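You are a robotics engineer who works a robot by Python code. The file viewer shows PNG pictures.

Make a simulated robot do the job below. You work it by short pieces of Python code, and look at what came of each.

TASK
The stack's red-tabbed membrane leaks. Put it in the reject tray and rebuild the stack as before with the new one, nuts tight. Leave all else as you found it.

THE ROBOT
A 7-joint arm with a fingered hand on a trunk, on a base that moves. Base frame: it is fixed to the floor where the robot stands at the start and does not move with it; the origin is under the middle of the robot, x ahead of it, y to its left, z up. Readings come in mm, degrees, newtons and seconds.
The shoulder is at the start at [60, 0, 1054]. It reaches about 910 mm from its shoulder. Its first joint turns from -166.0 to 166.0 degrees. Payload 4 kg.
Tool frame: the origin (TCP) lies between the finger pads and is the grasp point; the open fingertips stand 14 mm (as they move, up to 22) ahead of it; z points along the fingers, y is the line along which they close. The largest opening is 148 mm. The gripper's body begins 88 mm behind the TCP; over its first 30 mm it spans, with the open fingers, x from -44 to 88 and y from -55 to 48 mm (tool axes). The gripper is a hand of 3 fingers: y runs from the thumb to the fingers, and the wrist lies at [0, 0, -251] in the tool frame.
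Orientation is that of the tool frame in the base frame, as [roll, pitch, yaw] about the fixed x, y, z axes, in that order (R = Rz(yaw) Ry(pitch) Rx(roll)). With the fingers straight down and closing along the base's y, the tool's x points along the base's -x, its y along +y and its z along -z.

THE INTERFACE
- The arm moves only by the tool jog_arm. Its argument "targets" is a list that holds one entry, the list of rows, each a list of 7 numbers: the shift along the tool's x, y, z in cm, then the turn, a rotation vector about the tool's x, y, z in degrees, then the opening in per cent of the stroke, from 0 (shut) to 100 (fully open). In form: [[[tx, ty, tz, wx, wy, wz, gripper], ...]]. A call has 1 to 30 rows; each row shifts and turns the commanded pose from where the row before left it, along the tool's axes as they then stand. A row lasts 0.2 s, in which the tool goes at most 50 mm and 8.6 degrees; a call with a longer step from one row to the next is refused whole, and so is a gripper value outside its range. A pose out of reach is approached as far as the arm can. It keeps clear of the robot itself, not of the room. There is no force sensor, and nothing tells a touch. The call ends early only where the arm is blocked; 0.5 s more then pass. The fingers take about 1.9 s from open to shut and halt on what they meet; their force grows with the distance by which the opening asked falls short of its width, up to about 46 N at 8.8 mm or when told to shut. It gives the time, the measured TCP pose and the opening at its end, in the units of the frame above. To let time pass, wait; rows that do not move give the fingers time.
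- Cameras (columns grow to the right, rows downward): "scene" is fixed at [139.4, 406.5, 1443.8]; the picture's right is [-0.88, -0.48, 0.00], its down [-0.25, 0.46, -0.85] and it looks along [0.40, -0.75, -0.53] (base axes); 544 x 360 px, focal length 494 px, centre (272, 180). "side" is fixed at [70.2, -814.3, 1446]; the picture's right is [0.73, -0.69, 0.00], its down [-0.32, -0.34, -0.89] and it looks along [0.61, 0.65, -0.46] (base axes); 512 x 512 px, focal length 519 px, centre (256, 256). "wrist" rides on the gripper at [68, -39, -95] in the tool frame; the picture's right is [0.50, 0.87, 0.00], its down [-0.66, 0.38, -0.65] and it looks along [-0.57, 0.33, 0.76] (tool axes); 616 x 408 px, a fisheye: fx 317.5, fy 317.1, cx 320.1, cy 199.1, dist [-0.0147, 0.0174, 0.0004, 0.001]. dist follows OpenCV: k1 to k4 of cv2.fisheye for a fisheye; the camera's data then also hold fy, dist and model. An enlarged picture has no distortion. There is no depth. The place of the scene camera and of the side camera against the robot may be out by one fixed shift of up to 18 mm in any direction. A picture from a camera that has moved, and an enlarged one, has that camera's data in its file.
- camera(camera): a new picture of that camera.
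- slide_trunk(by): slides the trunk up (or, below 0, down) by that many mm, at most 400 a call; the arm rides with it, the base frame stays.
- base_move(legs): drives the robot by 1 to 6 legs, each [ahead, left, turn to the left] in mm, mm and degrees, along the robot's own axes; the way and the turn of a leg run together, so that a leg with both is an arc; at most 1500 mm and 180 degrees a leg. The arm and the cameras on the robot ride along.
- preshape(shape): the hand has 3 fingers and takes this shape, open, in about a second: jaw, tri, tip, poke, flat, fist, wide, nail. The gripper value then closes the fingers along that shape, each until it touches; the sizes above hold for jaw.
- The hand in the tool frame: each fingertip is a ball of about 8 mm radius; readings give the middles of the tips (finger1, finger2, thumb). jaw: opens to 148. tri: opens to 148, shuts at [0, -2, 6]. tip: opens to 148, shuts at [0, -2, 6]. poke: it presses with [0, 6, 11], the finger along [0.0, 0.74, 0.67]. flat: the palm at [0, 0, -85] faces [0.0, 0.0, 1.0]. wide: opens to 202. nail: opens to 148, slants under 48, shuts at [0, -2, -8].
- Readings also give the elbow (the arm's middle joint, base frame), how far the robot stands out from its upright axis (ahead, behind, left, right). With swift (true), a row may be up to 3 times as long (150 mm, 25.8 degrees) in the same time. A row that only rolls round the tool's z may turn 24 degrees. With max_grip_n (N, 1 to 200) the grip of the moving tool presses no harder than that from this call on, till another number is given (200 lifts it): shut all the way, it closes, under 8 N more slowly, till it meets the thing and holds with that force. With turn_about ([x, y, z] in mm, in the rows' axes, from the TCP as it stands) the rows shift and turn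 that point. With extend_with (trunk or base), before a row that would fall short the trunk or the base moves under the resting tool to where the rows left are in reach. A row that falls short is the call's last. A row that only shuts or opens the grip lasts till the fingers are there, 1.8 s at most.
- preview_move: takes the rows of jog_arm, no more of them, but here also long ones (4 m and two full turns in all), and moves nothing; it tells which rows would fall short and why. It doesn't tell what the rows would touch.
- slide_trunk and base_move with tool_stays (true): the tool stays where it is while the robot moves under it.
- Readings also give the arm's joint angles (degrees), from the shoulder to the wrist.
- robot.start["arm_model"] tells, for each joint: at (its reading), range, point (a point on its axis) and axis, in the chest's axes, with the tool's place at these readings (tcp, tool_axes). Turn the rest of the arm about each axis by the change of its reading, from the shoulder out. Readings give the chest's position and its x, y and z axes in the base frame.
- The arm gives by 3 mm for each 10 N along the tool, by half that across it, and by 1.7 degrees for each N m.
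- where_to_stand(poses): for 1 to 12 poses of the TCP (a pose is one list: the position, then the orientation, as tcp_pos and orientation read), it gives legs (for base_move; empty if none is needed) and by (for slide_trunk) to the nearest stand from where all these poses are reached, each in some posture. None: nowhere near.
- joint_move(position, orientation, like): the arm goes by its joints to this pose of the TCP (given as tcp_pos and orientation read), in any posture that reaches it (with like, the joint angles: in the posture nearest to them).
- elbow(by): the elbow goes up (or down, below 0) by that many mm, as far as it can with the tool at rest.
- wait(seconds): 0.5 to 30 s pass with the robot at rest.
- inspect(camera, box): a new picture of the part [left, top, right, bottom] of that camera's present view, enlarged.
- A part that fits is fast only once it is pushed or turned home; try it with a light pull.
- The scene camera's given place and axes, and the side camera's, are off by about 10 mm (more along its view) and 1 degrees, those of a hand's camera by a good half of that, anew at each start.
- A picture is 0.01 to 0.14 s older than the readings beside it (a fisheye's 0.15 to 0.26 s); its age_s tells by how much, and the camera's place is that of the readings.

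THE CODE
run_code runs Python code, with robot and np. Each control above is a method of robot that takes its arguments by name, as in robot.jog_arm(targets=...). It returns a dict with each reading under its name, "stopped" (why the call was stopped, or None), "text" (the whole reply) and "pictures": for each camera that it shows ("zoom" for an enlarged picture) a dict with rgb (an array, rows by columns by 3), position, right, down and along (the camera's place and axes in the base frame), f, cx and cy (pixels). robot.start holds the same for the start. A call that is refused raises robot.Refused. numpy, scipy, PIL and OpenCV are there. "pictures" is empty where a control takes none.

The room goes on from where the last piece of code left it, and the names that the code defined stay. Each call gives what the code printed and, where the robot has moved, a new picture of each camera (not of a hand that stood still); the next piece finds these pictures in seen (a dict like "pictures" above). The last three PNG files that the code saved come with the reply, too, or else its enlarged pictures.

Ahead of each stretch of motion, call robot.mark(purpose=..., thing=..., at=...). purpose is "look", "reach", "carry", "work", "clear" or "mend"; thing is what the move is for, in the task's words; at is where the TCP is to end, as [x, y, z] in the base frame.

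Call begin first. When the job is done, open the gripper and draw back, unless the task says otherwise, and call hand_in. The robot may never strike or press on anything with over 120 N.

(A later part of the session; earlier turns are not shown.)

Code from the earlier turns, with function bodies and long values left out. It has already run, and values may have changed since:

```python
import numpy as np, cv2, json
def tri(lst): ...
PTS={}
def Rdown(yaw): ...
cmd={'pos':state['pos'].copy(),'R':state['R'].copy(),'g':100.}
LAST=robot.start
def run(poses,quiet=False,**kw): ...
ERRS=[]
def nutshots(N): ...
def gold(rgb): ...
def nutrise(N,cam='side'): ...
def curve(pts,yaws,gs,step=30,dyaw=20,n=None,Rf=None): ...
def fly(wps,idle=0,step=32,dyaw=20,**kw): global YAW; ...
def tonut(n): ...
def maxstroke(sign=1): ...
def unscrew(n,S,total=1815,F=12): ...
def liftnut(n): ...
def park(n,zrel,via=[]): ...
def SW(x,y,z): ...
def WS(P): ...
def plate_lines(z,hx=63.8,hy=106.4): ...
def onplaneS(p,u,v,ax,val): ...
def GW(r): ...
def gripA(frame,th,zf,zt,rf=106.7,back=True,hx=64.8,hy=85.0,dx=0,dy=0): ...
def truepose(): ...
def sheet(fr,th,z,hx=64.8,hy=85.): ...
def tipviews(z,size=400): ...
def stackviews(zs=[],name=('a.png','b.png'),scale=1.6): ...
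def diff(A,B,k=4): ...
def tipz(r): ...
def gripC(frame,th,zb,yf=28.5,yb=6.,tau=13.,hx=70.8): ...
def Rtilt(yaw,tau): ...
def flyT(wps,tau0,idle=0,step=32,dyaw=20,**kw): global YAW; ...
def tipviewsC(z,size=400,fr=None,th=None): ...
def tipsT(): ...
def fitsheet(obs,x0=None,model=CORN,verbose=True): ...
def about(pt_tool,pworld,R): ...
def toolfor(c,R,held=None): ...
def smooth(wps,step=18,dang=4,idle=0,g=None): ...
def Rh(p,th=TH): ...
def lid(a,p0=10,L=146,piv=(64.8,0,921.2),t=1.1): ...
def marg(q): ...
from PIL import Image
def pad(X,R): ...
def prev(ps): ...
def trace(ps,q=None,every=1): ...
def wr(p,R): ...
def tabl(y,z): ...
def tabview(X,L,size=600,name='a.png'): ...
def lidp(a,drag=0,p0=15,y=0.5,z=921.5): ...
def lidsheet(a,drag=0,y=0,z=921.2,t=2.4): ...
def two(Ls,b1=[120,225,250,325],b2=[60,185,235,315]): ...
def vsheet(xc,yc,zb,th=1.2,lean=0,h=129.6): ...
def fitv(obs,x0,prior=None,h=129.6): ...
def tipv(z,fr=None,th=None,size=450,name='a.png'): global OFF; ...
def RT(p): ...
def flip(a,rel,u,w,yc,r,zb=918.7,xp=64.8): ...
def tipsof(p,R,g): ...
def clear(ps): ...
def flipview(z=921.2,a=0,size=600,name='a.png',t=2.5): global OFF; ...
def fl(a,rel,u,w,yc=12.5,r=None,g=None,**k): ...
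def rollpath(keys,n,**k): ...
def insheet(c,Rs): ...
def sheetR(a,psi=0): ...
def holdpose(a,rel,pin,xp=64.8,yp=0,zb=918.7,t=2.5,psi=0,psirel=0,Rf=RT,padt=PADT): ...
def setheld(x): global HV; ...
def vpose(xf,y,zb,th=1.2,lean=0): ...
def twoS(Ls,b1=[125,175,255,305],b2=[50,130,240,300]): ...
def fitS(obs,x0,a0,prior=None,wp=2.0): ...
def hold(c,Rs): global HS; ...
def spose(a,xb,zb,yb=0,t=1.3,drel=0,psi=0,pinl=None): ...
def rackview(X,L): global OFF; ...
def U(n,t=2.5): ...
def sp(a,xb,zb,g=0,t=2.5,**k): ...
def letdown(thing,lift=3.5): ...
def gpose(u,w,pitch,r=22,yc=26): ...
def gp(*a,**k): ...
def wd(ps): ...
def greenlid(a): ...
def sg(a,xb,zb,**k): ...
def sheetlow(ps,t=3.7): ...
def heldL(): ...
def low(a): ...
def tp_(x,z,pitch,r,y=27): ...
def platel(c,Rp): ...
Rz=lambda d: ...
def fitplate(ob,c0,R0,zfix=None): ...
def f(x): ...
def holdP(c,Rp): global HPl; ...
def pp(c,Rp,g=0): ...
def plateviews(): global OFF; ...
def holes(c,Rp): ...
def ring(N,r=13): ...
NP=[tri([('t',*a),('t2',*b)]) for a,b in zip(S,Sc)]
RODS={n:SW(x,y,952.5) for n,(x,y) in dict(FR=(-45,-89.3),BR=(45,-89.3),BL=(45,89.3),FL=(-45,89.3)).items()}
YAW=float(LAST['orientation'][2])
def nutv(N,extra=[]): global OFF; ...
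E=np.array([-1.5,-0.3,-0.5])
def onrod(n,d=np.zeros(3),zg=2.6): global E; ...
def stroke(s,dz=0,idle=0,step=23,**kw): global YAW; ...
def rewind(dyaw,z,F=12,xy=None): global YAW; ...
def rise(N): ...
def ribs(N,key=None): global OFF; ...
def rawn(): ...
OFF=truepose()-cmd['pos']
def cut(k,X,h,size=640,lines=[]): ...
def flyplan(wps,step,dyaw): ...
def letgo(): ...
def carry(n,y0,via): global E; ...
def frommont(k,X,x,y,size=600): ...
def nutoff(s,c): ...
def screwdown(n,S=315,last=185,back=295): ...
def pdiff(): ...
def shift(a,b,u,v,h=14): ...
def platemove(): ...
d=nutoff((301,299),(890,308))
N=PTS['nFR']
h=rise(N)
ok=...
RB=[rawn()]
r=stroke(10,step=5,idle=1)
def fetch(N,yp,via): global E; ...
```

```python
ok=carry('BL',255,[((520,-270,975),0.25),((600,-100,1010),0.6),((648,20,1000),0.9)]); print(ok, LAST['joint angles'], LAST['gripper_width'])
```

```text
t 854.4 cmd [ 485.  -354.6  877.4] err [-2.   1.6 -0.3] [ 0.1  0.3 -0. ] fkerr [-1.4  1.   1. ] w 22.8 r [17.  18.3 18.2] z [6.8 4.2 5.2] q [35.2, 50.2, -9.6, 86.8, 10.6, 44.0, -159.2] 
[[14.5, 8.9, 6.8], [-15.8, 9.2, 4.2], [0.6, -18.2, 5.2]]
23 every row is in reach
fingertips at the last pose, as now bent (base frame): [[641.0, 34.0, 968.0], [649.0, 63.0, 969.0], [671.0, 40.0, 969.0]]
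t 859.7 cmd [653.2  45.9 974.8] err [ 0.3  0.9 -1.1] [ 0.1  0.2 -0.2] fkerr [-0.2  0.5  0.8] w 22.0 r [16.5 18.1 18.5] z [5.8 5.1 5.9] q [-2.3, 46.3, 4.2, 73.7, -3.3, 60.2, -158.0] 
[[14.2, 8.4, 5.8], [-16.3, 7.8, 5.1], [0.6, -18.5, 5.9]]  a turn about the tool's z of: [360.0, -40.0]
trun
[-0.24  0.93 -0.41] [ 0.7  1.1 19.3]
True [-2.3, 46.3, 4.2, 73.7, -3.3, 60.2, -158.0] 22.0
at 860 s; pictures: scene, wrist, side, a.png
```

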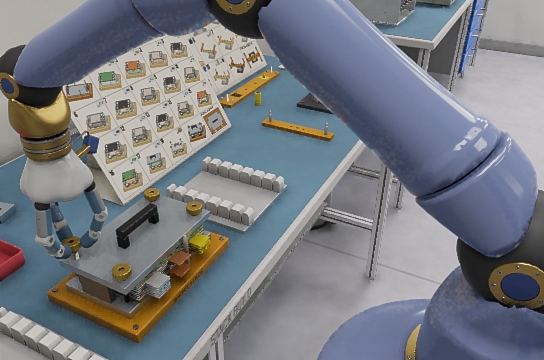

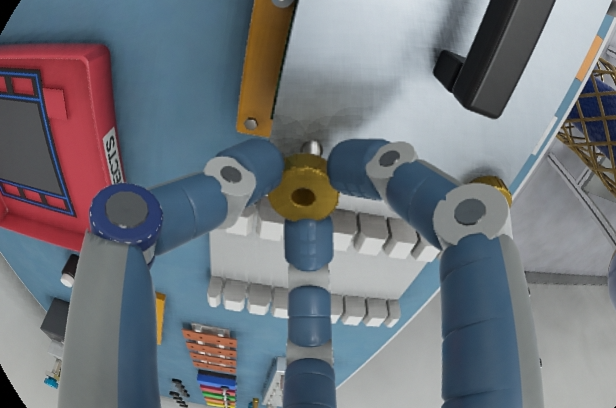

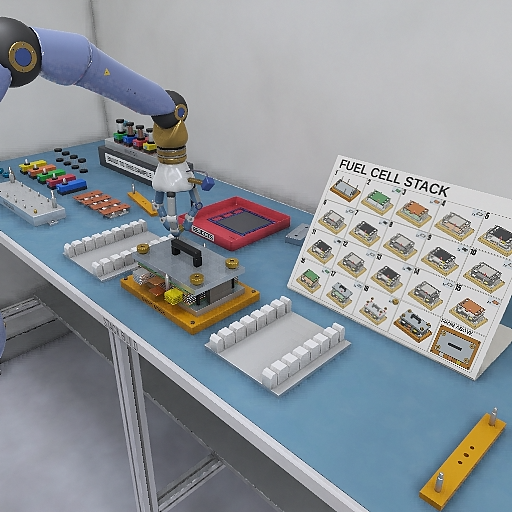

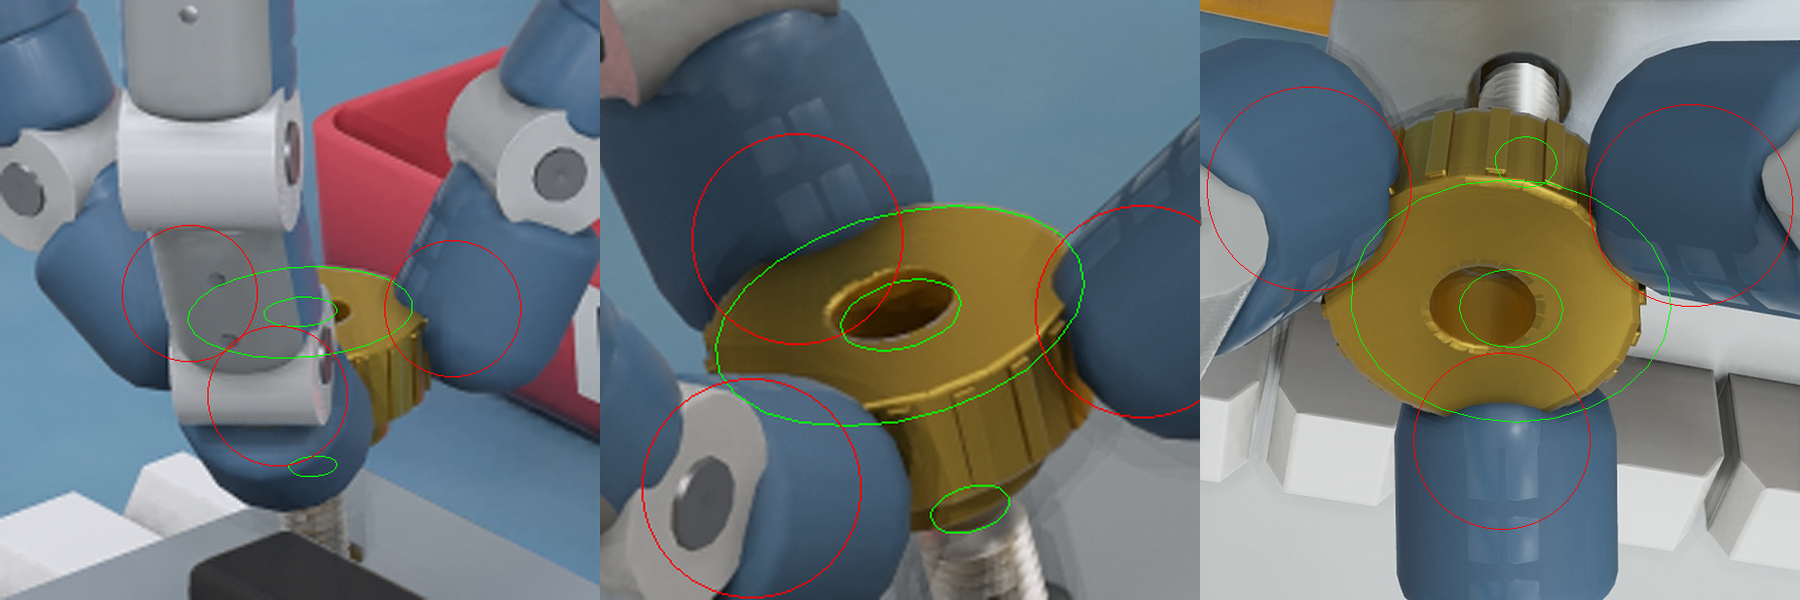

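```python
d=nutoff((318,311),(892,304)); print(truepose(), RODS['BL'])
twoS([ring(RODS['BL'],2.8),ring(RODS['BL']-[0,0,11.8],5)],[160,210,200,250],[55,225,95,270])
```

```text
nut - tcp [ 1.9 -0.8 -2.8]
[652.92  46.81 974.39] [652.25  45.68 952.5 ]
at 860 s; pictures: a.png, b.png
```

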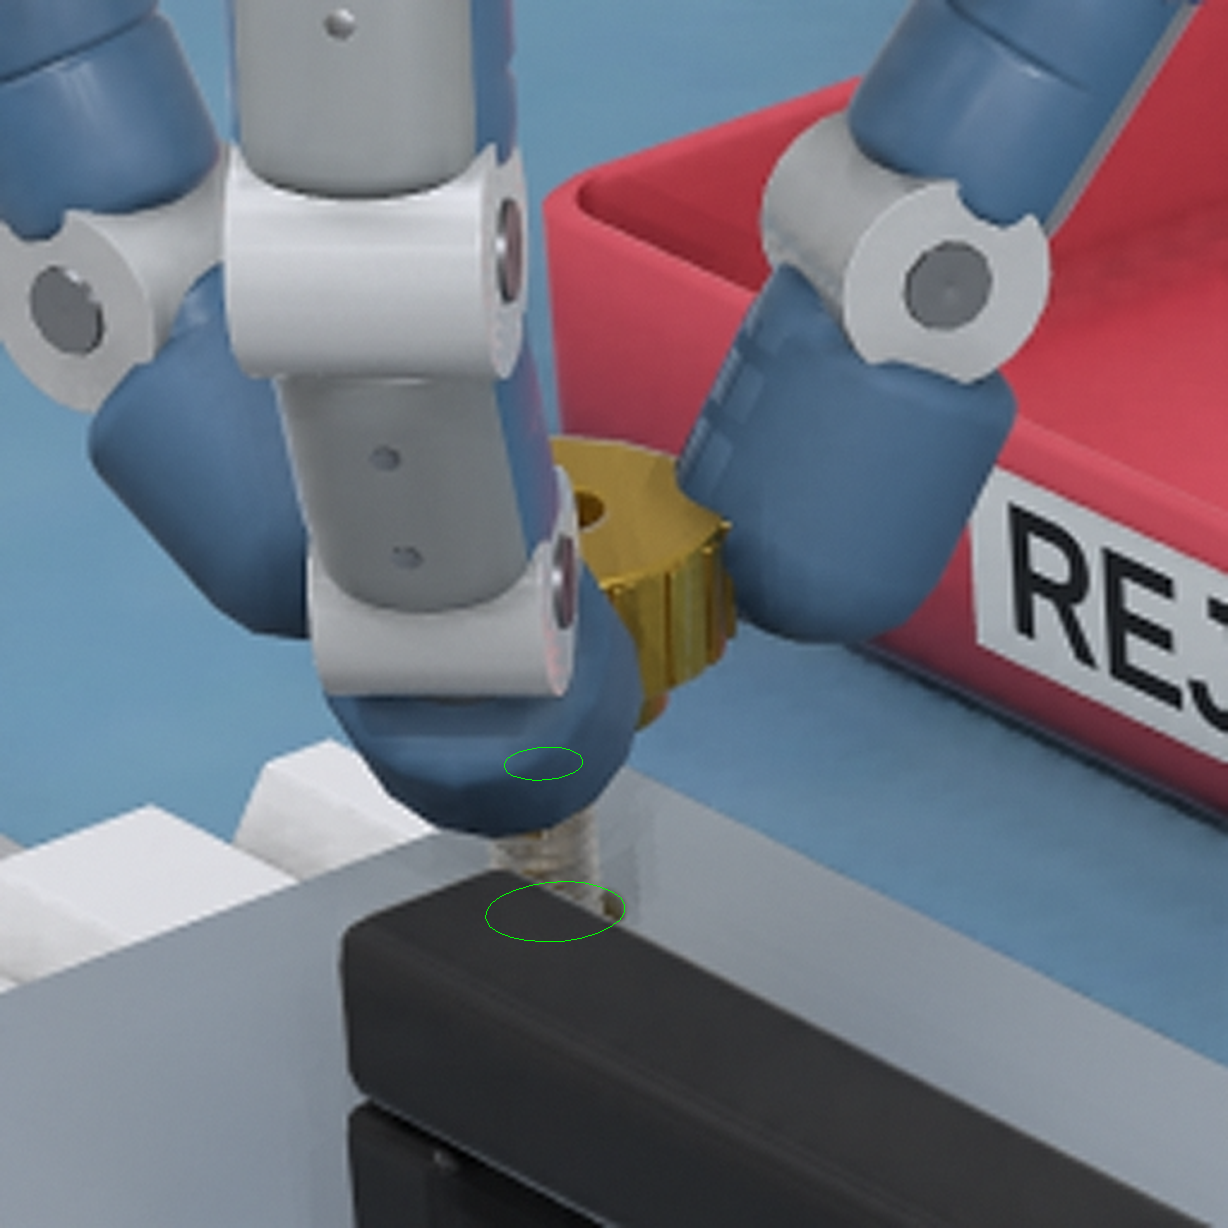

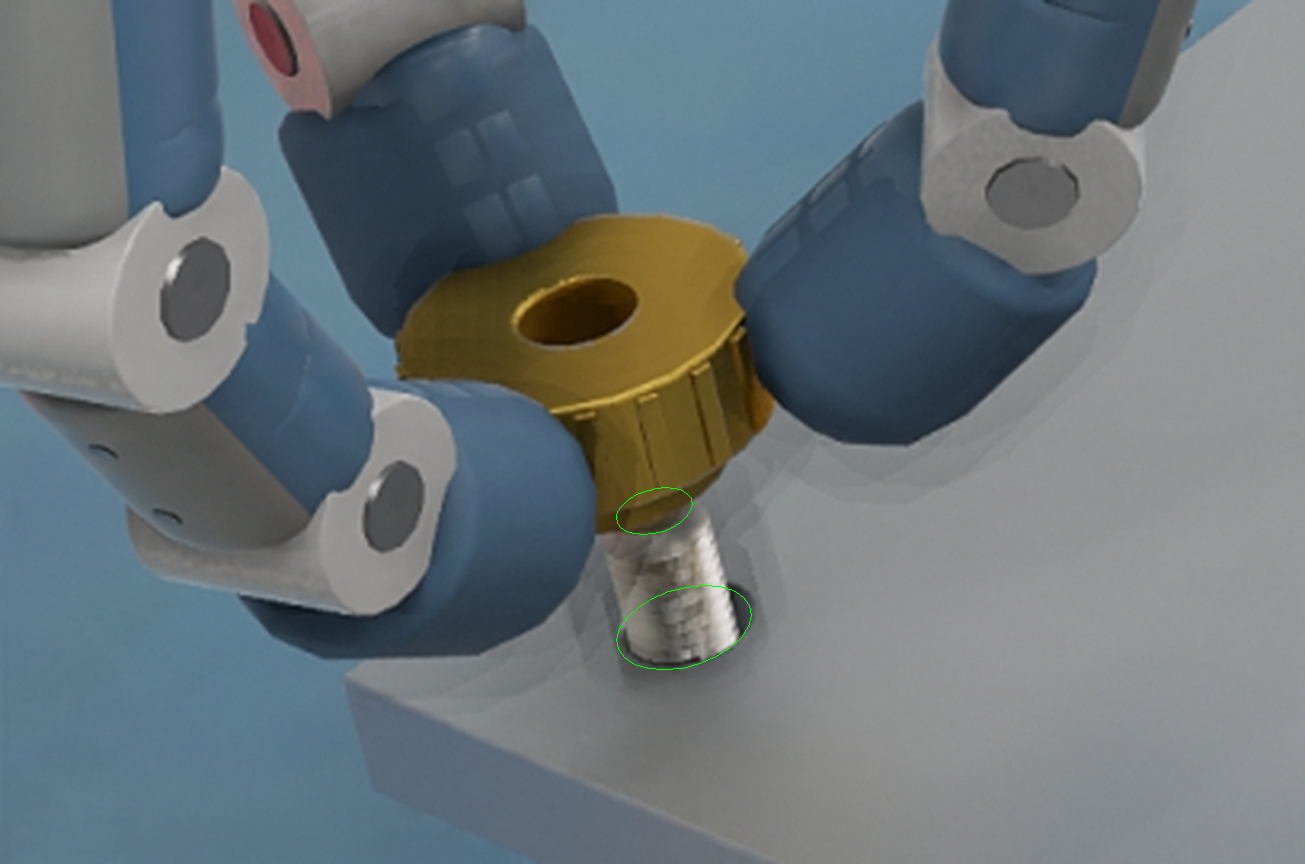

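```python
tp=truepose(); Nn=tp-[0,0,2.6]
X=tri([frommont('ns',Nn,318,311),frommont('nc',Nn,292,304),frommont('nw',Nn,283,306)]); print(X-tp)
X=tri([frommont('nc',Nn,292,304),frommont('nw',Nn,283,306)]); print(X-tp)
X=tri([frommont('ns',Nn,318,311),frommont('nw',Nn,283,306)]); print(X-tp)
print(Rdown(255))
```

```text
[ 2.06 -0.43 -2.7 ]
[ 2.   -0.35 -2.48]
[ 2.39  0.29 -3.12]
[[-0.26 -0.97 -0.  ]
 [-0.97  0.26  0.  ]
 [ 0.    0.   -1.  ]]
at 860 s; pictures: none, as the robot has not moved
```

```python
ok=onrod('BL',np.array([2.0,-0.5,0]),zg=2.7); N=PTS['nBL']; print(ok,rise(N)); nutv(N+[0,0,4.5])
```

```text
t 861.0 cmd [650.5  45.3 967.6] err [-1.1 -0.7 -0.2] [ 0.1  0.2 -0.2] fkerr [-0.7 -0.1  0.3] w 22.0 r [16.5 18.1 18.5] z [5.8 5.1 5.9] q [-2.1, 46.4, 4.3, 75.0, -3.4, 58.9, -158.0] 
e [-0.5 -1.1  0.5] [[14.2, 8.4, 5.8], [-16.3, 7.8, 5.1], [0.6, -18.5, 5.9]]
t 862.3 cmd [650.5  45.3 962.9] err [ 0.2  0.2 -0.1] [ 0.1 -0.  -0.2] fkerr [-0.8 -0.1  1. ] w 21.6 r [15.3 18.1 18.5] z [5.8 5.1 5.9] q [-2.1, 46.7, 4.3, 75.2, -3.5, 58.4, -158.0] 
e [-0.5 -0.7  0.9] [[13.8, 6.5, 5.8], [-16.3, 7.8, 5.1], [0.6, -18.5, 5.9]]
True [4.2 4.4]
at 862 s; pictures: scene, wrist, side, a.png
```

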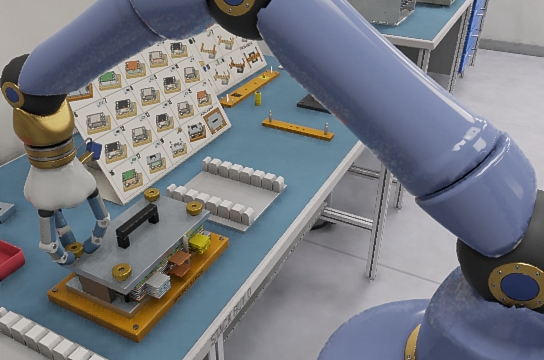

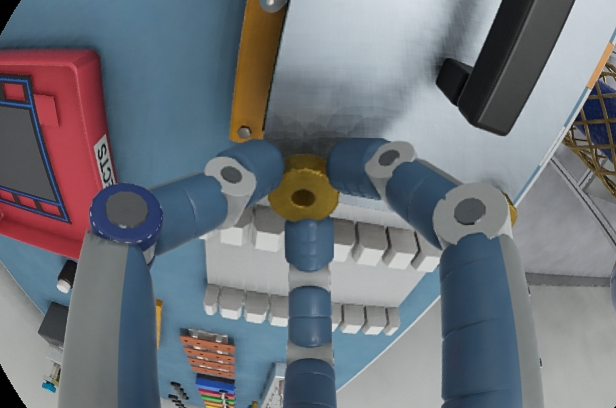

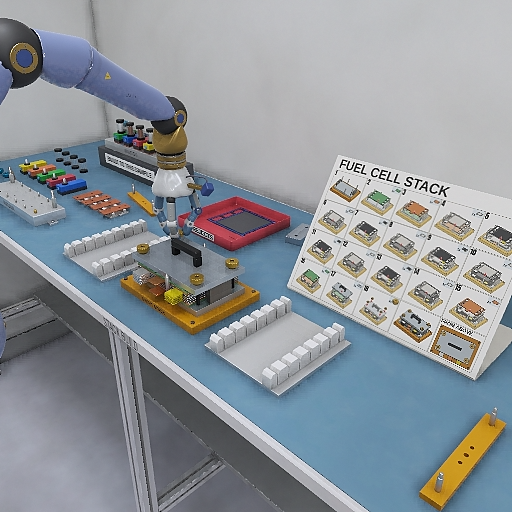

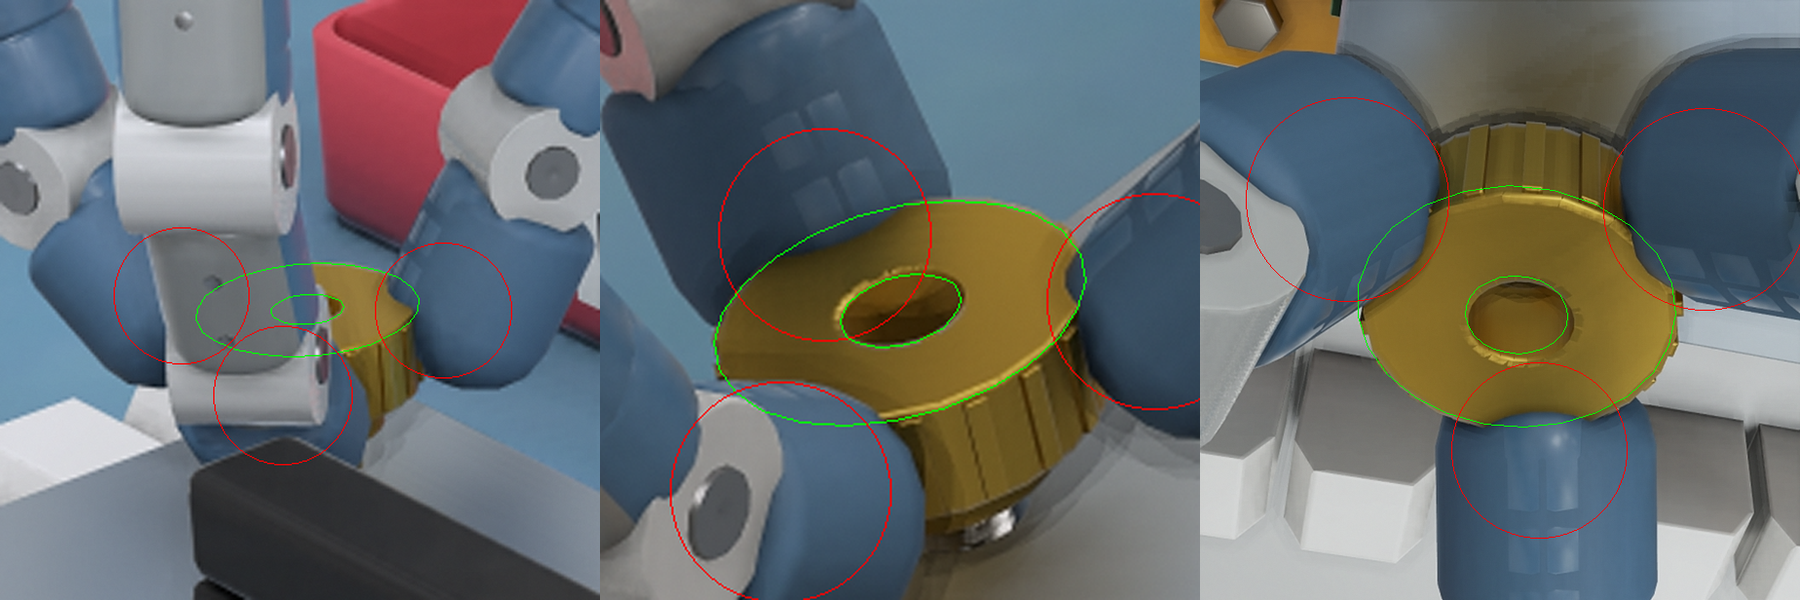

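```python
def stroke_about(s,d,step=23):
    global YAW
    c=cmd['pos']+d; y=YAW; k=int(np.ceil(s/step)); ps=[]
    for i in range(1,k+1):
        a=np.radians(-s*i/k); dd=np.array([d[0]*np.cos(a)-d[1]*np.sin(a), d[0]*np.sin(a)+d[1]*np.cos(a),0])
        ps.append((c-dd-[0,0,0.6*i/k],Rdown(y-s*i/k),cmd['g']))
    r=run(ps,quiet=True); YAW=y-s; return r
def screwdown2(n,d,S=315,last=205,back=300):
    N=PTS['n'+n]; R_=RODS[n]; robot.mark(purpose='work',thing='nut',at=list(N+[0,0,2.6])); h0=np.nanmean(rise(N)); done=0; es=[]
    for k in range(5):
        if k:
            e=np.mean(es,axis=0); rewind(S if k<4 else back,955.9+5-done/288+2.2-e[2]*0.5,xy=R_[:2]-np.clip(e[:2],-1.2,1.2)*0.7)
        s=S if k<4 else last
        (stroke_about(s,d) if k==0 else stroke(s,quiet=True)); done+=s; h=rise(N); es.append(truepose()-cmd['pos'])
        print(done,h,'expected',round(h0-done/288,1),np.round(es[-1],1),np.round(ERRS[-1][3:],1),LAST['joint angles'][6],LAST['gripper_width'],LAST['stopped'])
        if np.nanmin(h)>h0-done/288+0.7: print('not sinking'); return False
    return True
ok=screwdown2('BL',np.array([1.7,-0.4,0])); print(ok,YAW); nutv(PTS['nBL']); platemove()
```

```text
315 [3.3 3.2] expected 3.2 [-0.2 -0.4  1.2] [ 0.2  0.3 -0.3] 125.4 21.2 None
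630 [2.2 0.9] expected 2.1 [-0.  -0.1 -1.2] [ 0.2  0.2 -0.4] 125.6 20.2 None
945 [ 1.1 -1.2] expected 1.0 [ 0.3  0.  -0.6] [ 0.2  0.  -0.2] 125.6 19.8 None
1260 [ 0.  -0.1] expected -0.1 [-0.3 -0.4 -0.9] [ 0.2  0.  -0.3] 124.7 21.3 None
1465 [-0.7 -0.6] expected -0.8 [-1.2  0.5 -0.1] [ 0.3  0.2 -0.2] 37.6 18.7 None
True 35
down(mm): FR 0.62 FL -0.02 BR nan BL nan FL2 0.08
at 900 s; pictures: scene, wrist, side, a.png
```

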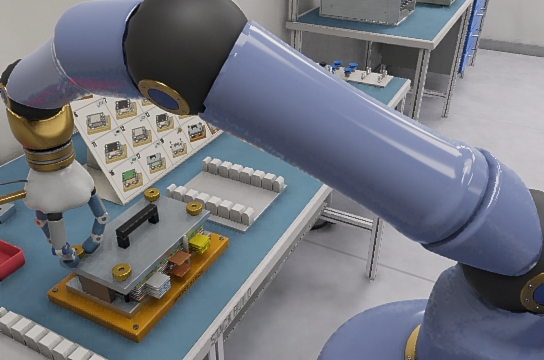

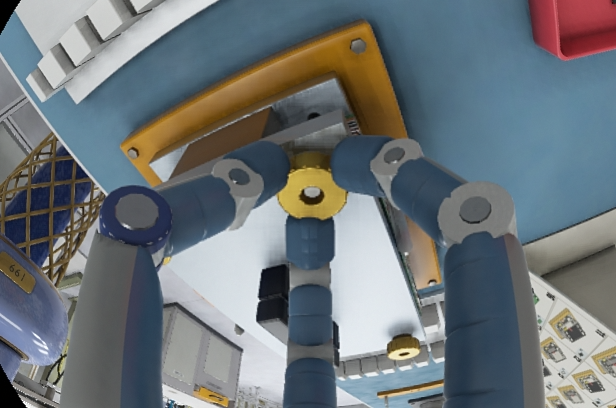

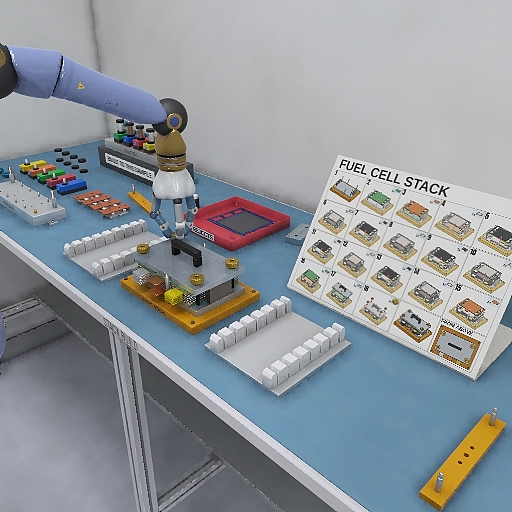

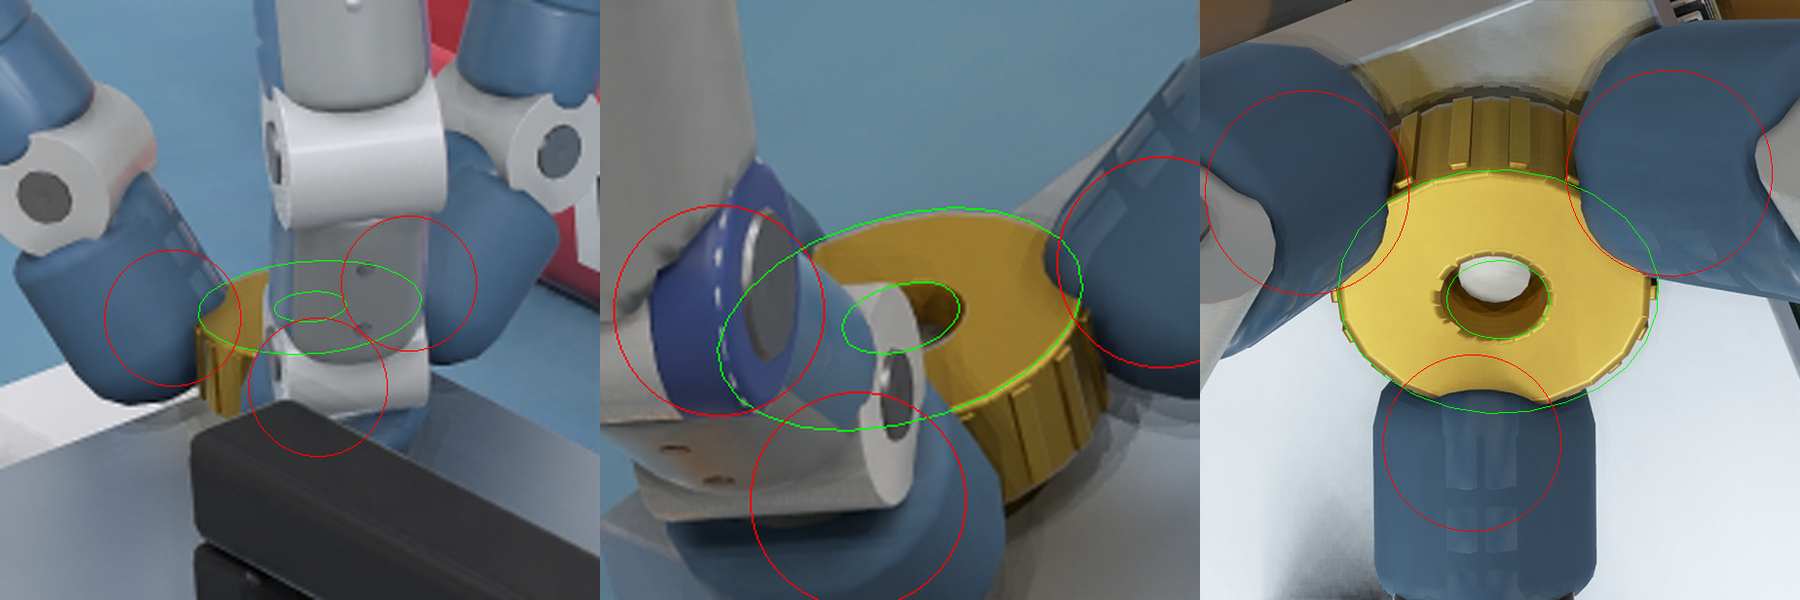

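```python
print(LAST['joint angles'])
r0=rawn()
stroke(65,step=14,idle=1,max_grip_n=16); r1=rawn(); print(rise(N))
stroke(10,step=5,idle=1); r2=rawn(); print(rise(N),YAW)
from PIL import Image
Image.fromarray(np.vstack([r0,r1,r2])).save('a.png'); platemove()
```

```text
[-28.7, 54.7, -42.7, 74.7, 38.0, 65.1, 37.6]
t 901.6 cmd [652.3  45.8 958.9] err [ 1.5  0.2 -0.9] [0.4 0.1 0.1] fkerr [1.9 0.5 0. ] w 18.7 r [16.  18.7 15.8] z [3.7 6.  6.2] q [-33.5, 59.8, -54.1, 74.1, 48.7, 69.8, 97.0] 
[-1.  -0.7]
t 902.5 cmd [652.3  45.8 958.9] err [ 1.   0.5 -0.3] [ 0.3 -0.1  0.1] fkerr [ 2.  -0.   0.1] w 19.0 r [16.  18.8 15.8] z [4.3 6.5 6.2] q [-34.2, 60.3, -55.5, 74.5, 50.0, 70.0, 106.3] 
[-0.8 -0.8] -40
down(mm): FR 0.63 FL -0.03 BR nan BL nan FL2 0.11
at 903 s; pictures: scene, wrist, side, a.png
```

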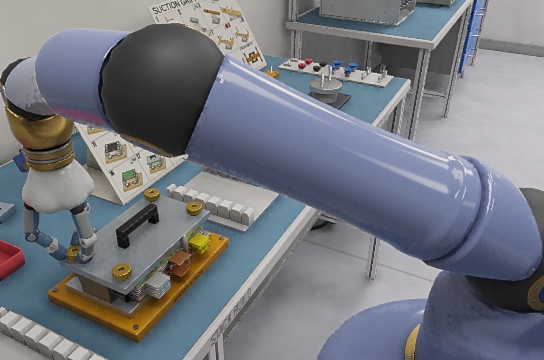

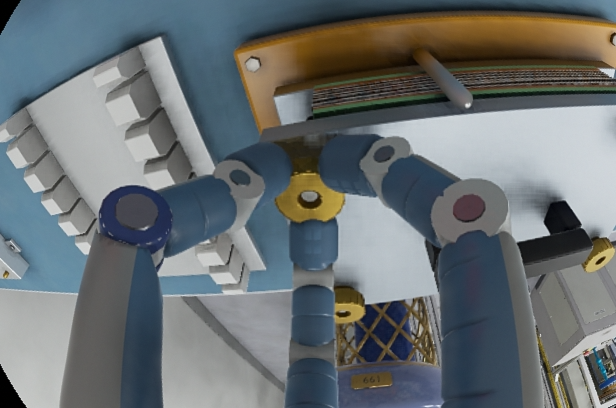

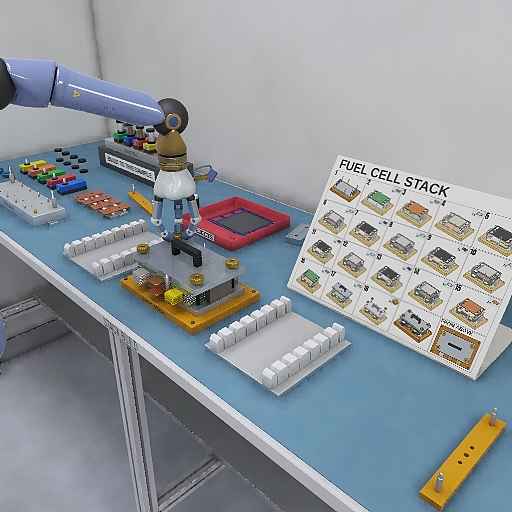

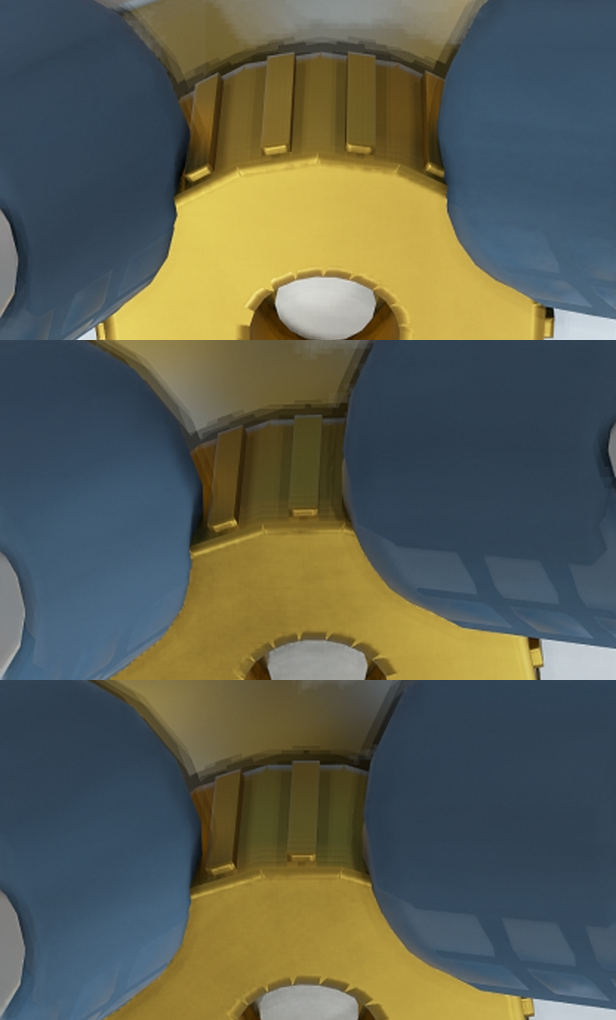

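```python
nutv(N); print(LAST['fingertips'], truepose(), cmd['pos'])
```

```text
[[15.1, 5.3, 4.3], [-16.0, 9.8, 6.5], [-0.2, -15.8, 6.2]] [653.61  46.04 958.79] [652.29  45.83 958.92]
at 903 s; pictures: a.png
```

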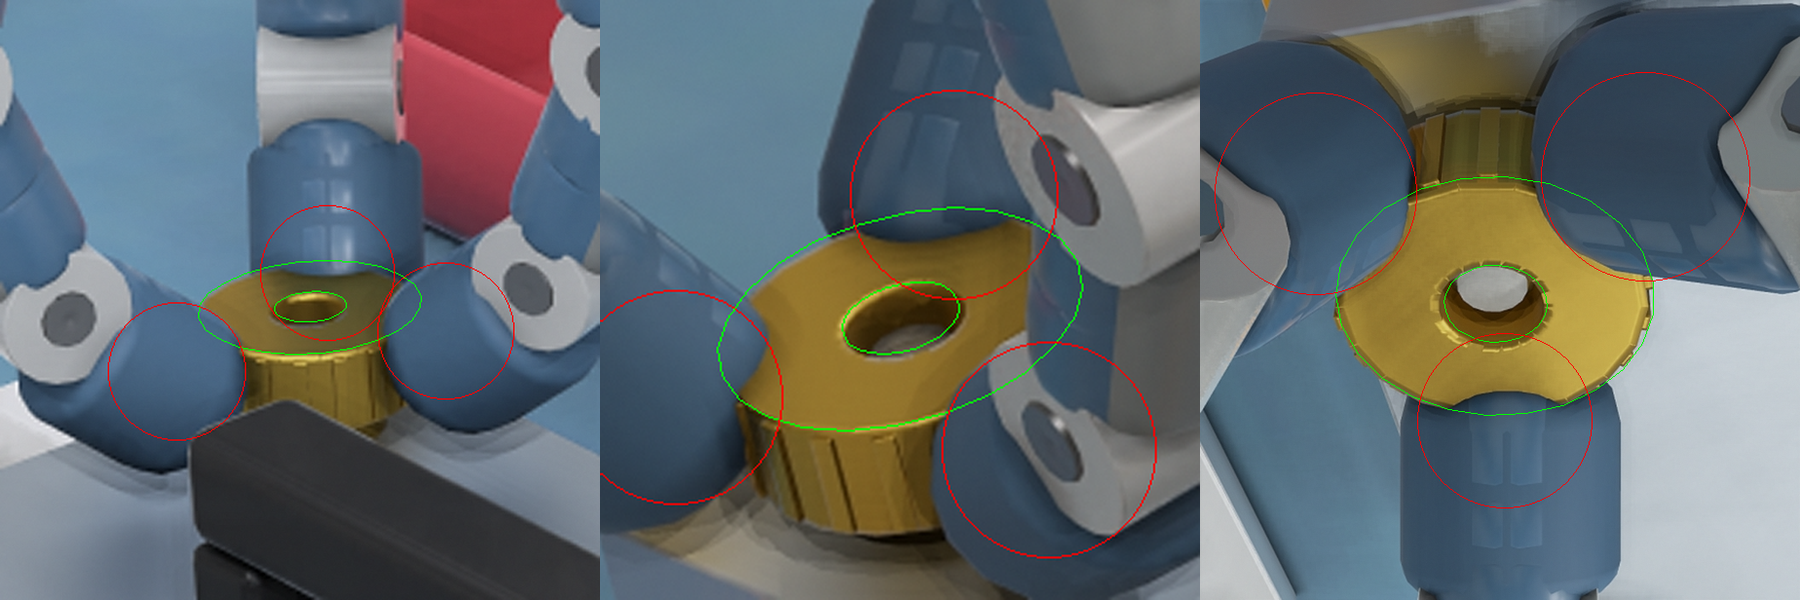

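```python
stroke(15,step=5,idle=1); r3=rawn(); print(rise(N),YAW)
stroke(10,step=5,idle=1); r4=rawn(); print(rise(N),YAW)
Image.fromarray(np.vstack([r2,r3,r4])).save('a.png'); platemove()
```

```text
t 903.5 cmd [652.3  45.8 958.9] err [ 1.2 -0.  -0.1] [0.  0.  0.2] fkerr [2.6 0.3 1.2] w 18.7 r [15.1 20.1 15.8] z [5.9 6.1 6.2] q [-35.4, 62.2, -58.9, 74.0, 52.8, 71.9, 120.2] 
[-0.8 -0.9] -55
t 904.5 cmd [652.3  45.8 958.9] err [ 5.6 -1.2  0.8] [-0.1 -0.4 -0.6] fkerr [ 6.8 -1.1  1.5] w 16.0 r [13.  14.4 11.6] z [ 3.4 -2.5  4.7] q [-35.7, 62.9, -60.2, 73.7, 54.2, 72.3, 130.6] 
[-4. -1.] -65
down(mm): FR 0.58 FL -0.04 BR nan BL nan FL2 0.13
at 905 s; pictures: scene, wrist, side, a.png
```

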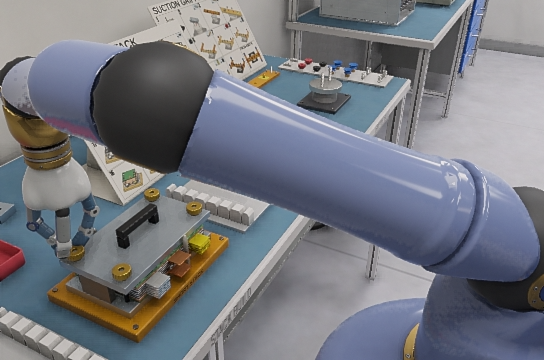

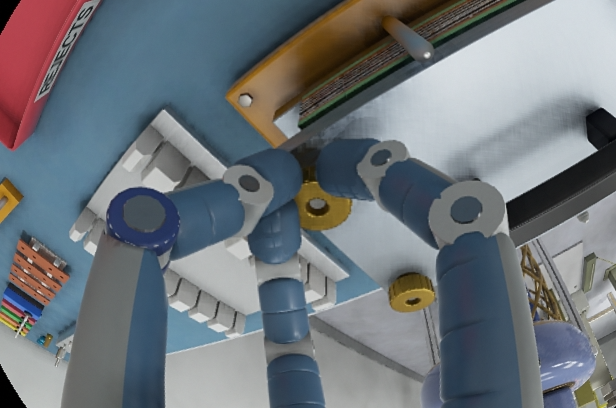

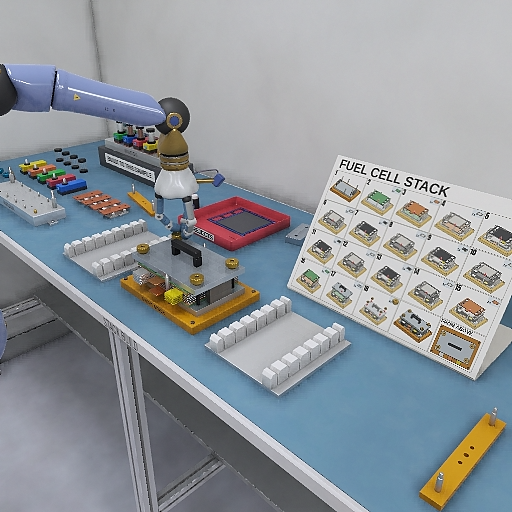

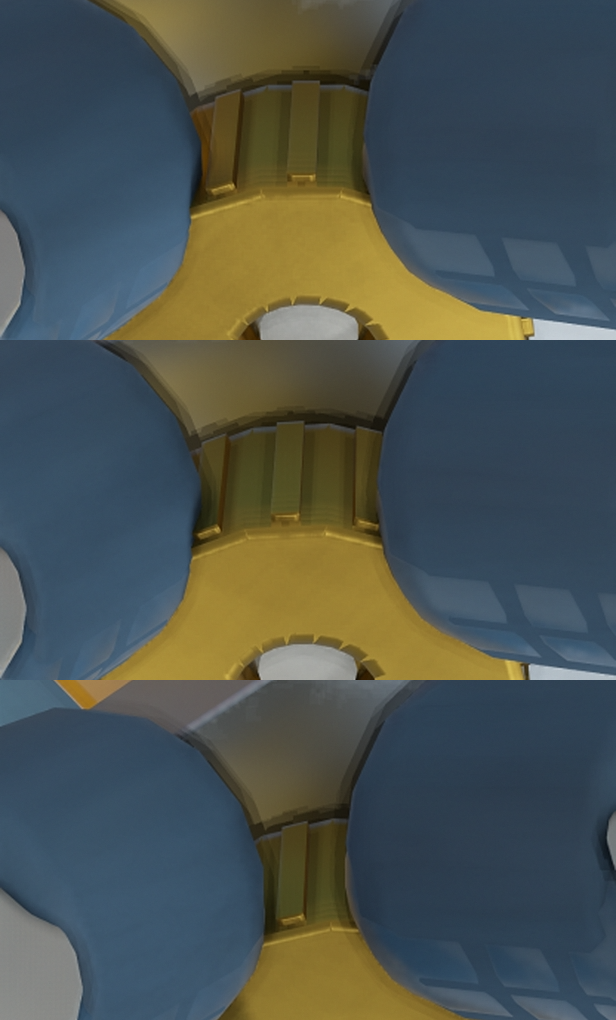

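```python
robot.mark(purpose='mend',thing='nut',at=list(N+[0,0,2.2]))
p=cmd['pos'].copy(); g=GW(26); ps=[(p,cmd['R'],g),(p,cmd['R'],g)]
dy=205; k=9
ps+=[(p,Rdown(YAW+dy*i/k),g) for i in range(1,k+1)]; YAW+=dy
ps+=[ps[-1]]
run(ps); nutv(N); print(truepose()-N, rise(N), YAW); platemove()
```

```text
t 908.4 cmd [652.3  45.8 958.9] err [0.  0.8 0.5] [0.1 0.2 0. ] fkerr [-0.9 -0.4  0.4] w 36.5 r [26.4 26.1 25.2] z [5.1 5.8 6.9] q [-18.1, 49.5, -22.7, 74.4, 19.8, 60.2, -57.3] 
[0.16 0.06 3.53] [-1.  -0.6] 140
down(mm): FR 0.56 FL -0.01 BR nan BL nan FL2 0.02
at 908 s; pictures: scene, wrist, side, a.png
```

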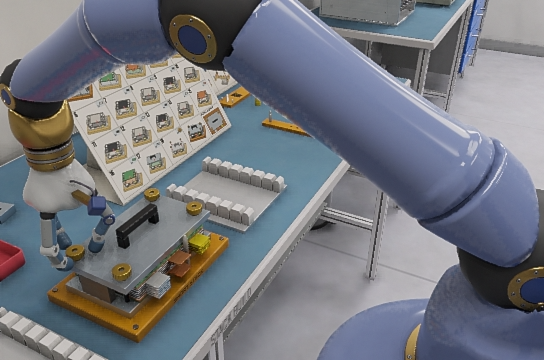

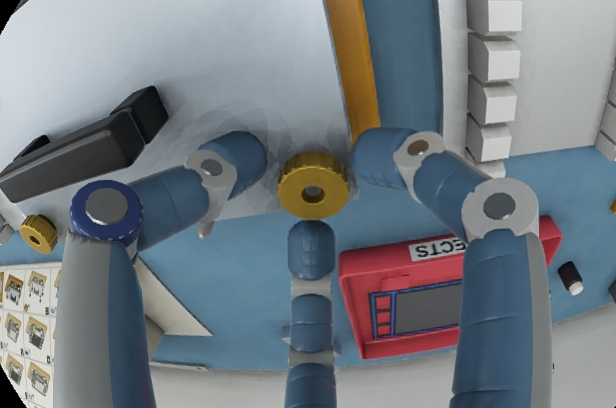

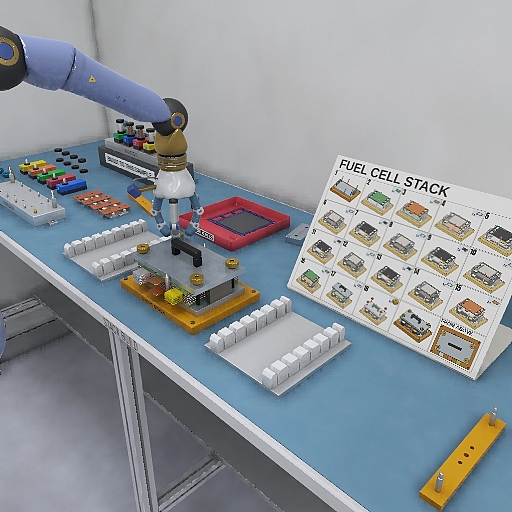

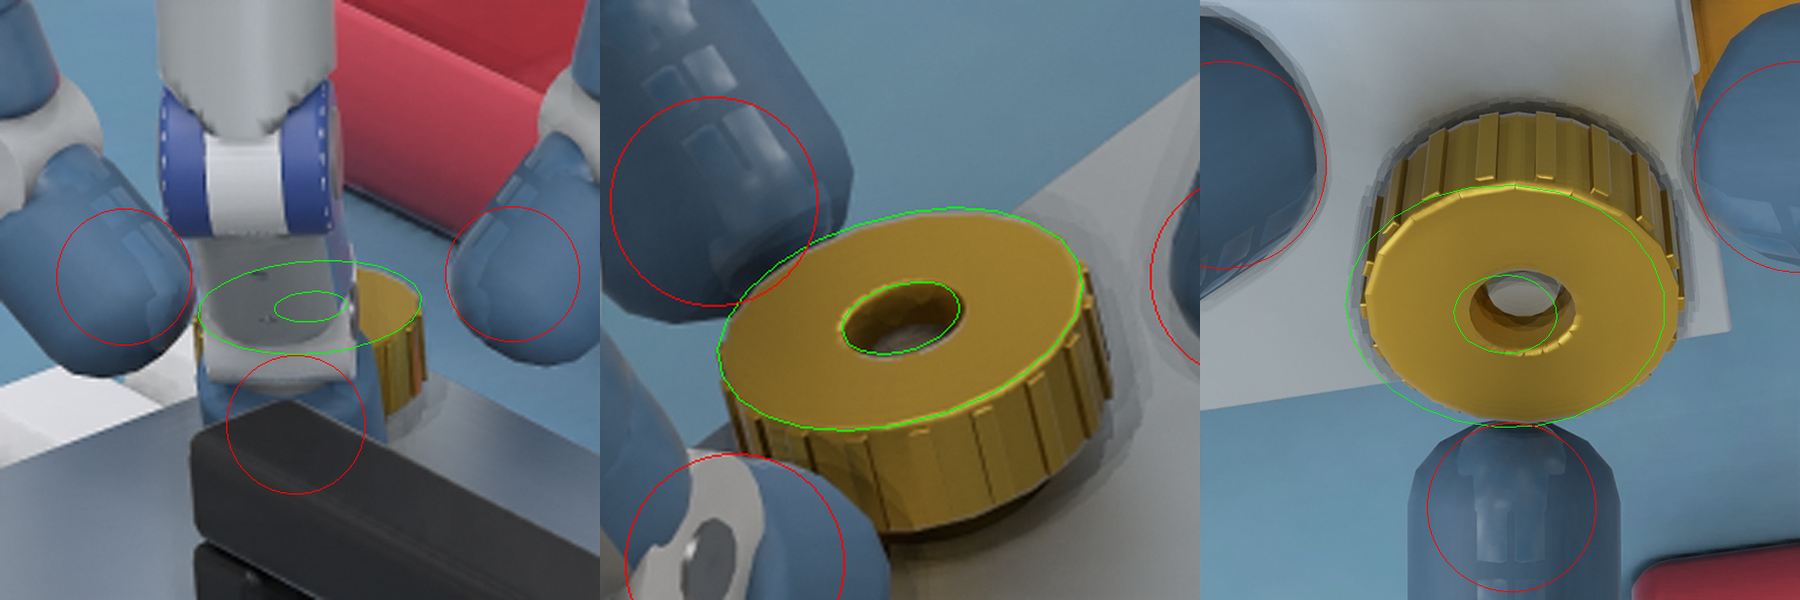

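```python
robot.mark(purpose='work',thing='nut',at=list(N+[0,0,2.2]))
p=cmd['pos']+[0,0,-1.3]; run([(p,cmd['R'],cmd['g']),(p,cmd['R'],0)],max_grip_n=16); r0=rawn()
stroke(15,step=5,idle=1); r1=rawn(); print(rise(N),YAW)
Image.fromarray(np.vstack([r0,r1])).save('a.png'); platemove()
```

```text
t 910.1 cmd [652.3  45.8 957.6] err [-0.2  0.6  0.5] [ 0.1  0.2 -0.1] fkerr [-1.2 -0.8  0.2] w 20.0 r [18.4 17.9 16.4] z [5.9 6.3 5.7] q [-18.1, 49.6, -22.7, 74.5, 19.8, 60.0, -57.3] 
t 911.8 cmd [652.3  45.8 957.6] err [-0.4  0.2  0.8] [0.1 0.3 0.2] fkerr [-0.3  0.2  0.8] w 20.0 r [18.3 17.2 16.4] z [5.9 4.7 5.7] q [-19.6, 50.2, -25.4, 74.2, 22.3, 60.7, -44.0] 
[-1.1 -0.7] 125
down(mm): FR 0.61 FL 0.0 BR nan BL nan FL2 0.09
at 912 s; pictures: scene, wrist, side, a.png
```

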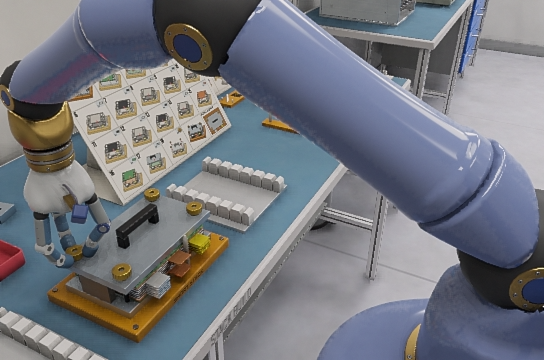

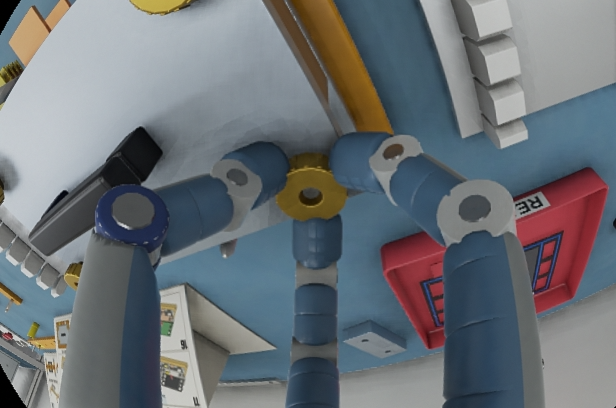

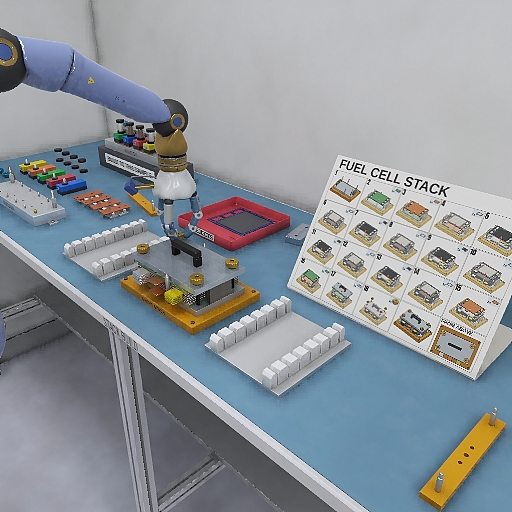

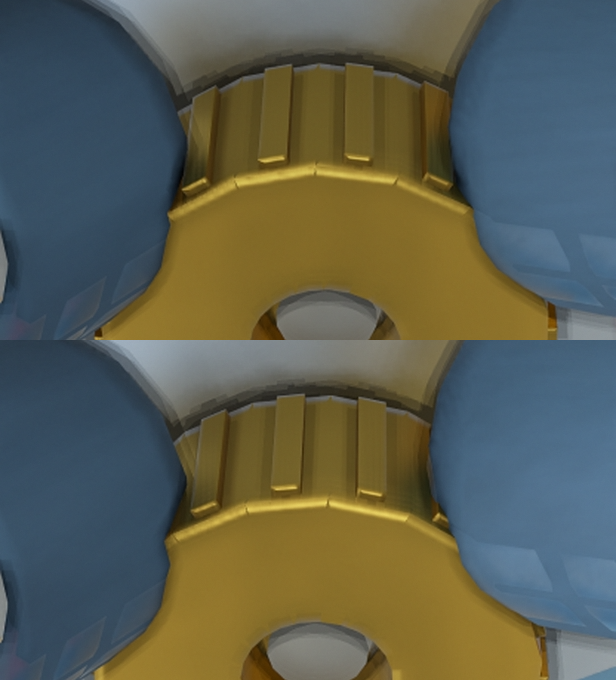

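```python
letgo(); N=PTS['nFL']; g=GW(26); p0=cmd['pos'].copy(); E=np.array([-0.6,0.3,0.2])
robot.mark(purpose='reach',thing='nut',at=list(N+[0,0,2.4]))
T=np.array([*RODS['FL'][:2],958.4])-E
wps=[(p0+[0,0,22],130,g),(np.array([607,46,992.]),150,g),(T+[0,0,22],168,g),(T,170,g)]
ps=flyplan(wps,24,8); t=prev(ps); print(len(ps),t[:200])
if 'fall short' not in t:
    fly(wps,idle=2,step=24,dyaw=8); nutv(N); print(truepose()-N,rise(N))
```

```text
9 every row is in reach
fingertips at the last pose, as now bent (base frame): [[544.0, 60.0, 952.0], [586.0, 52.0, 952.0], [559.0, 20.0, 952.0]]
t 915.6 cmd [562.9  43.9 958.2] err [ 1.3 -1.1  1.5] [ 0.   0.2 -0.2] fkerr [ 0.4 -1.3  1.4] w 34.6 r [26.6 25.8 25. ] z [6.  5.6 6.1] q [-18.2, 35.2, -17.1, 99.6, 13.3, 47.3, -84.8] 
[ 1.31 -0.84  3.67] [-0.4 -0.3]
at 916 s; pictures: scene, wrist, side, a.png
```

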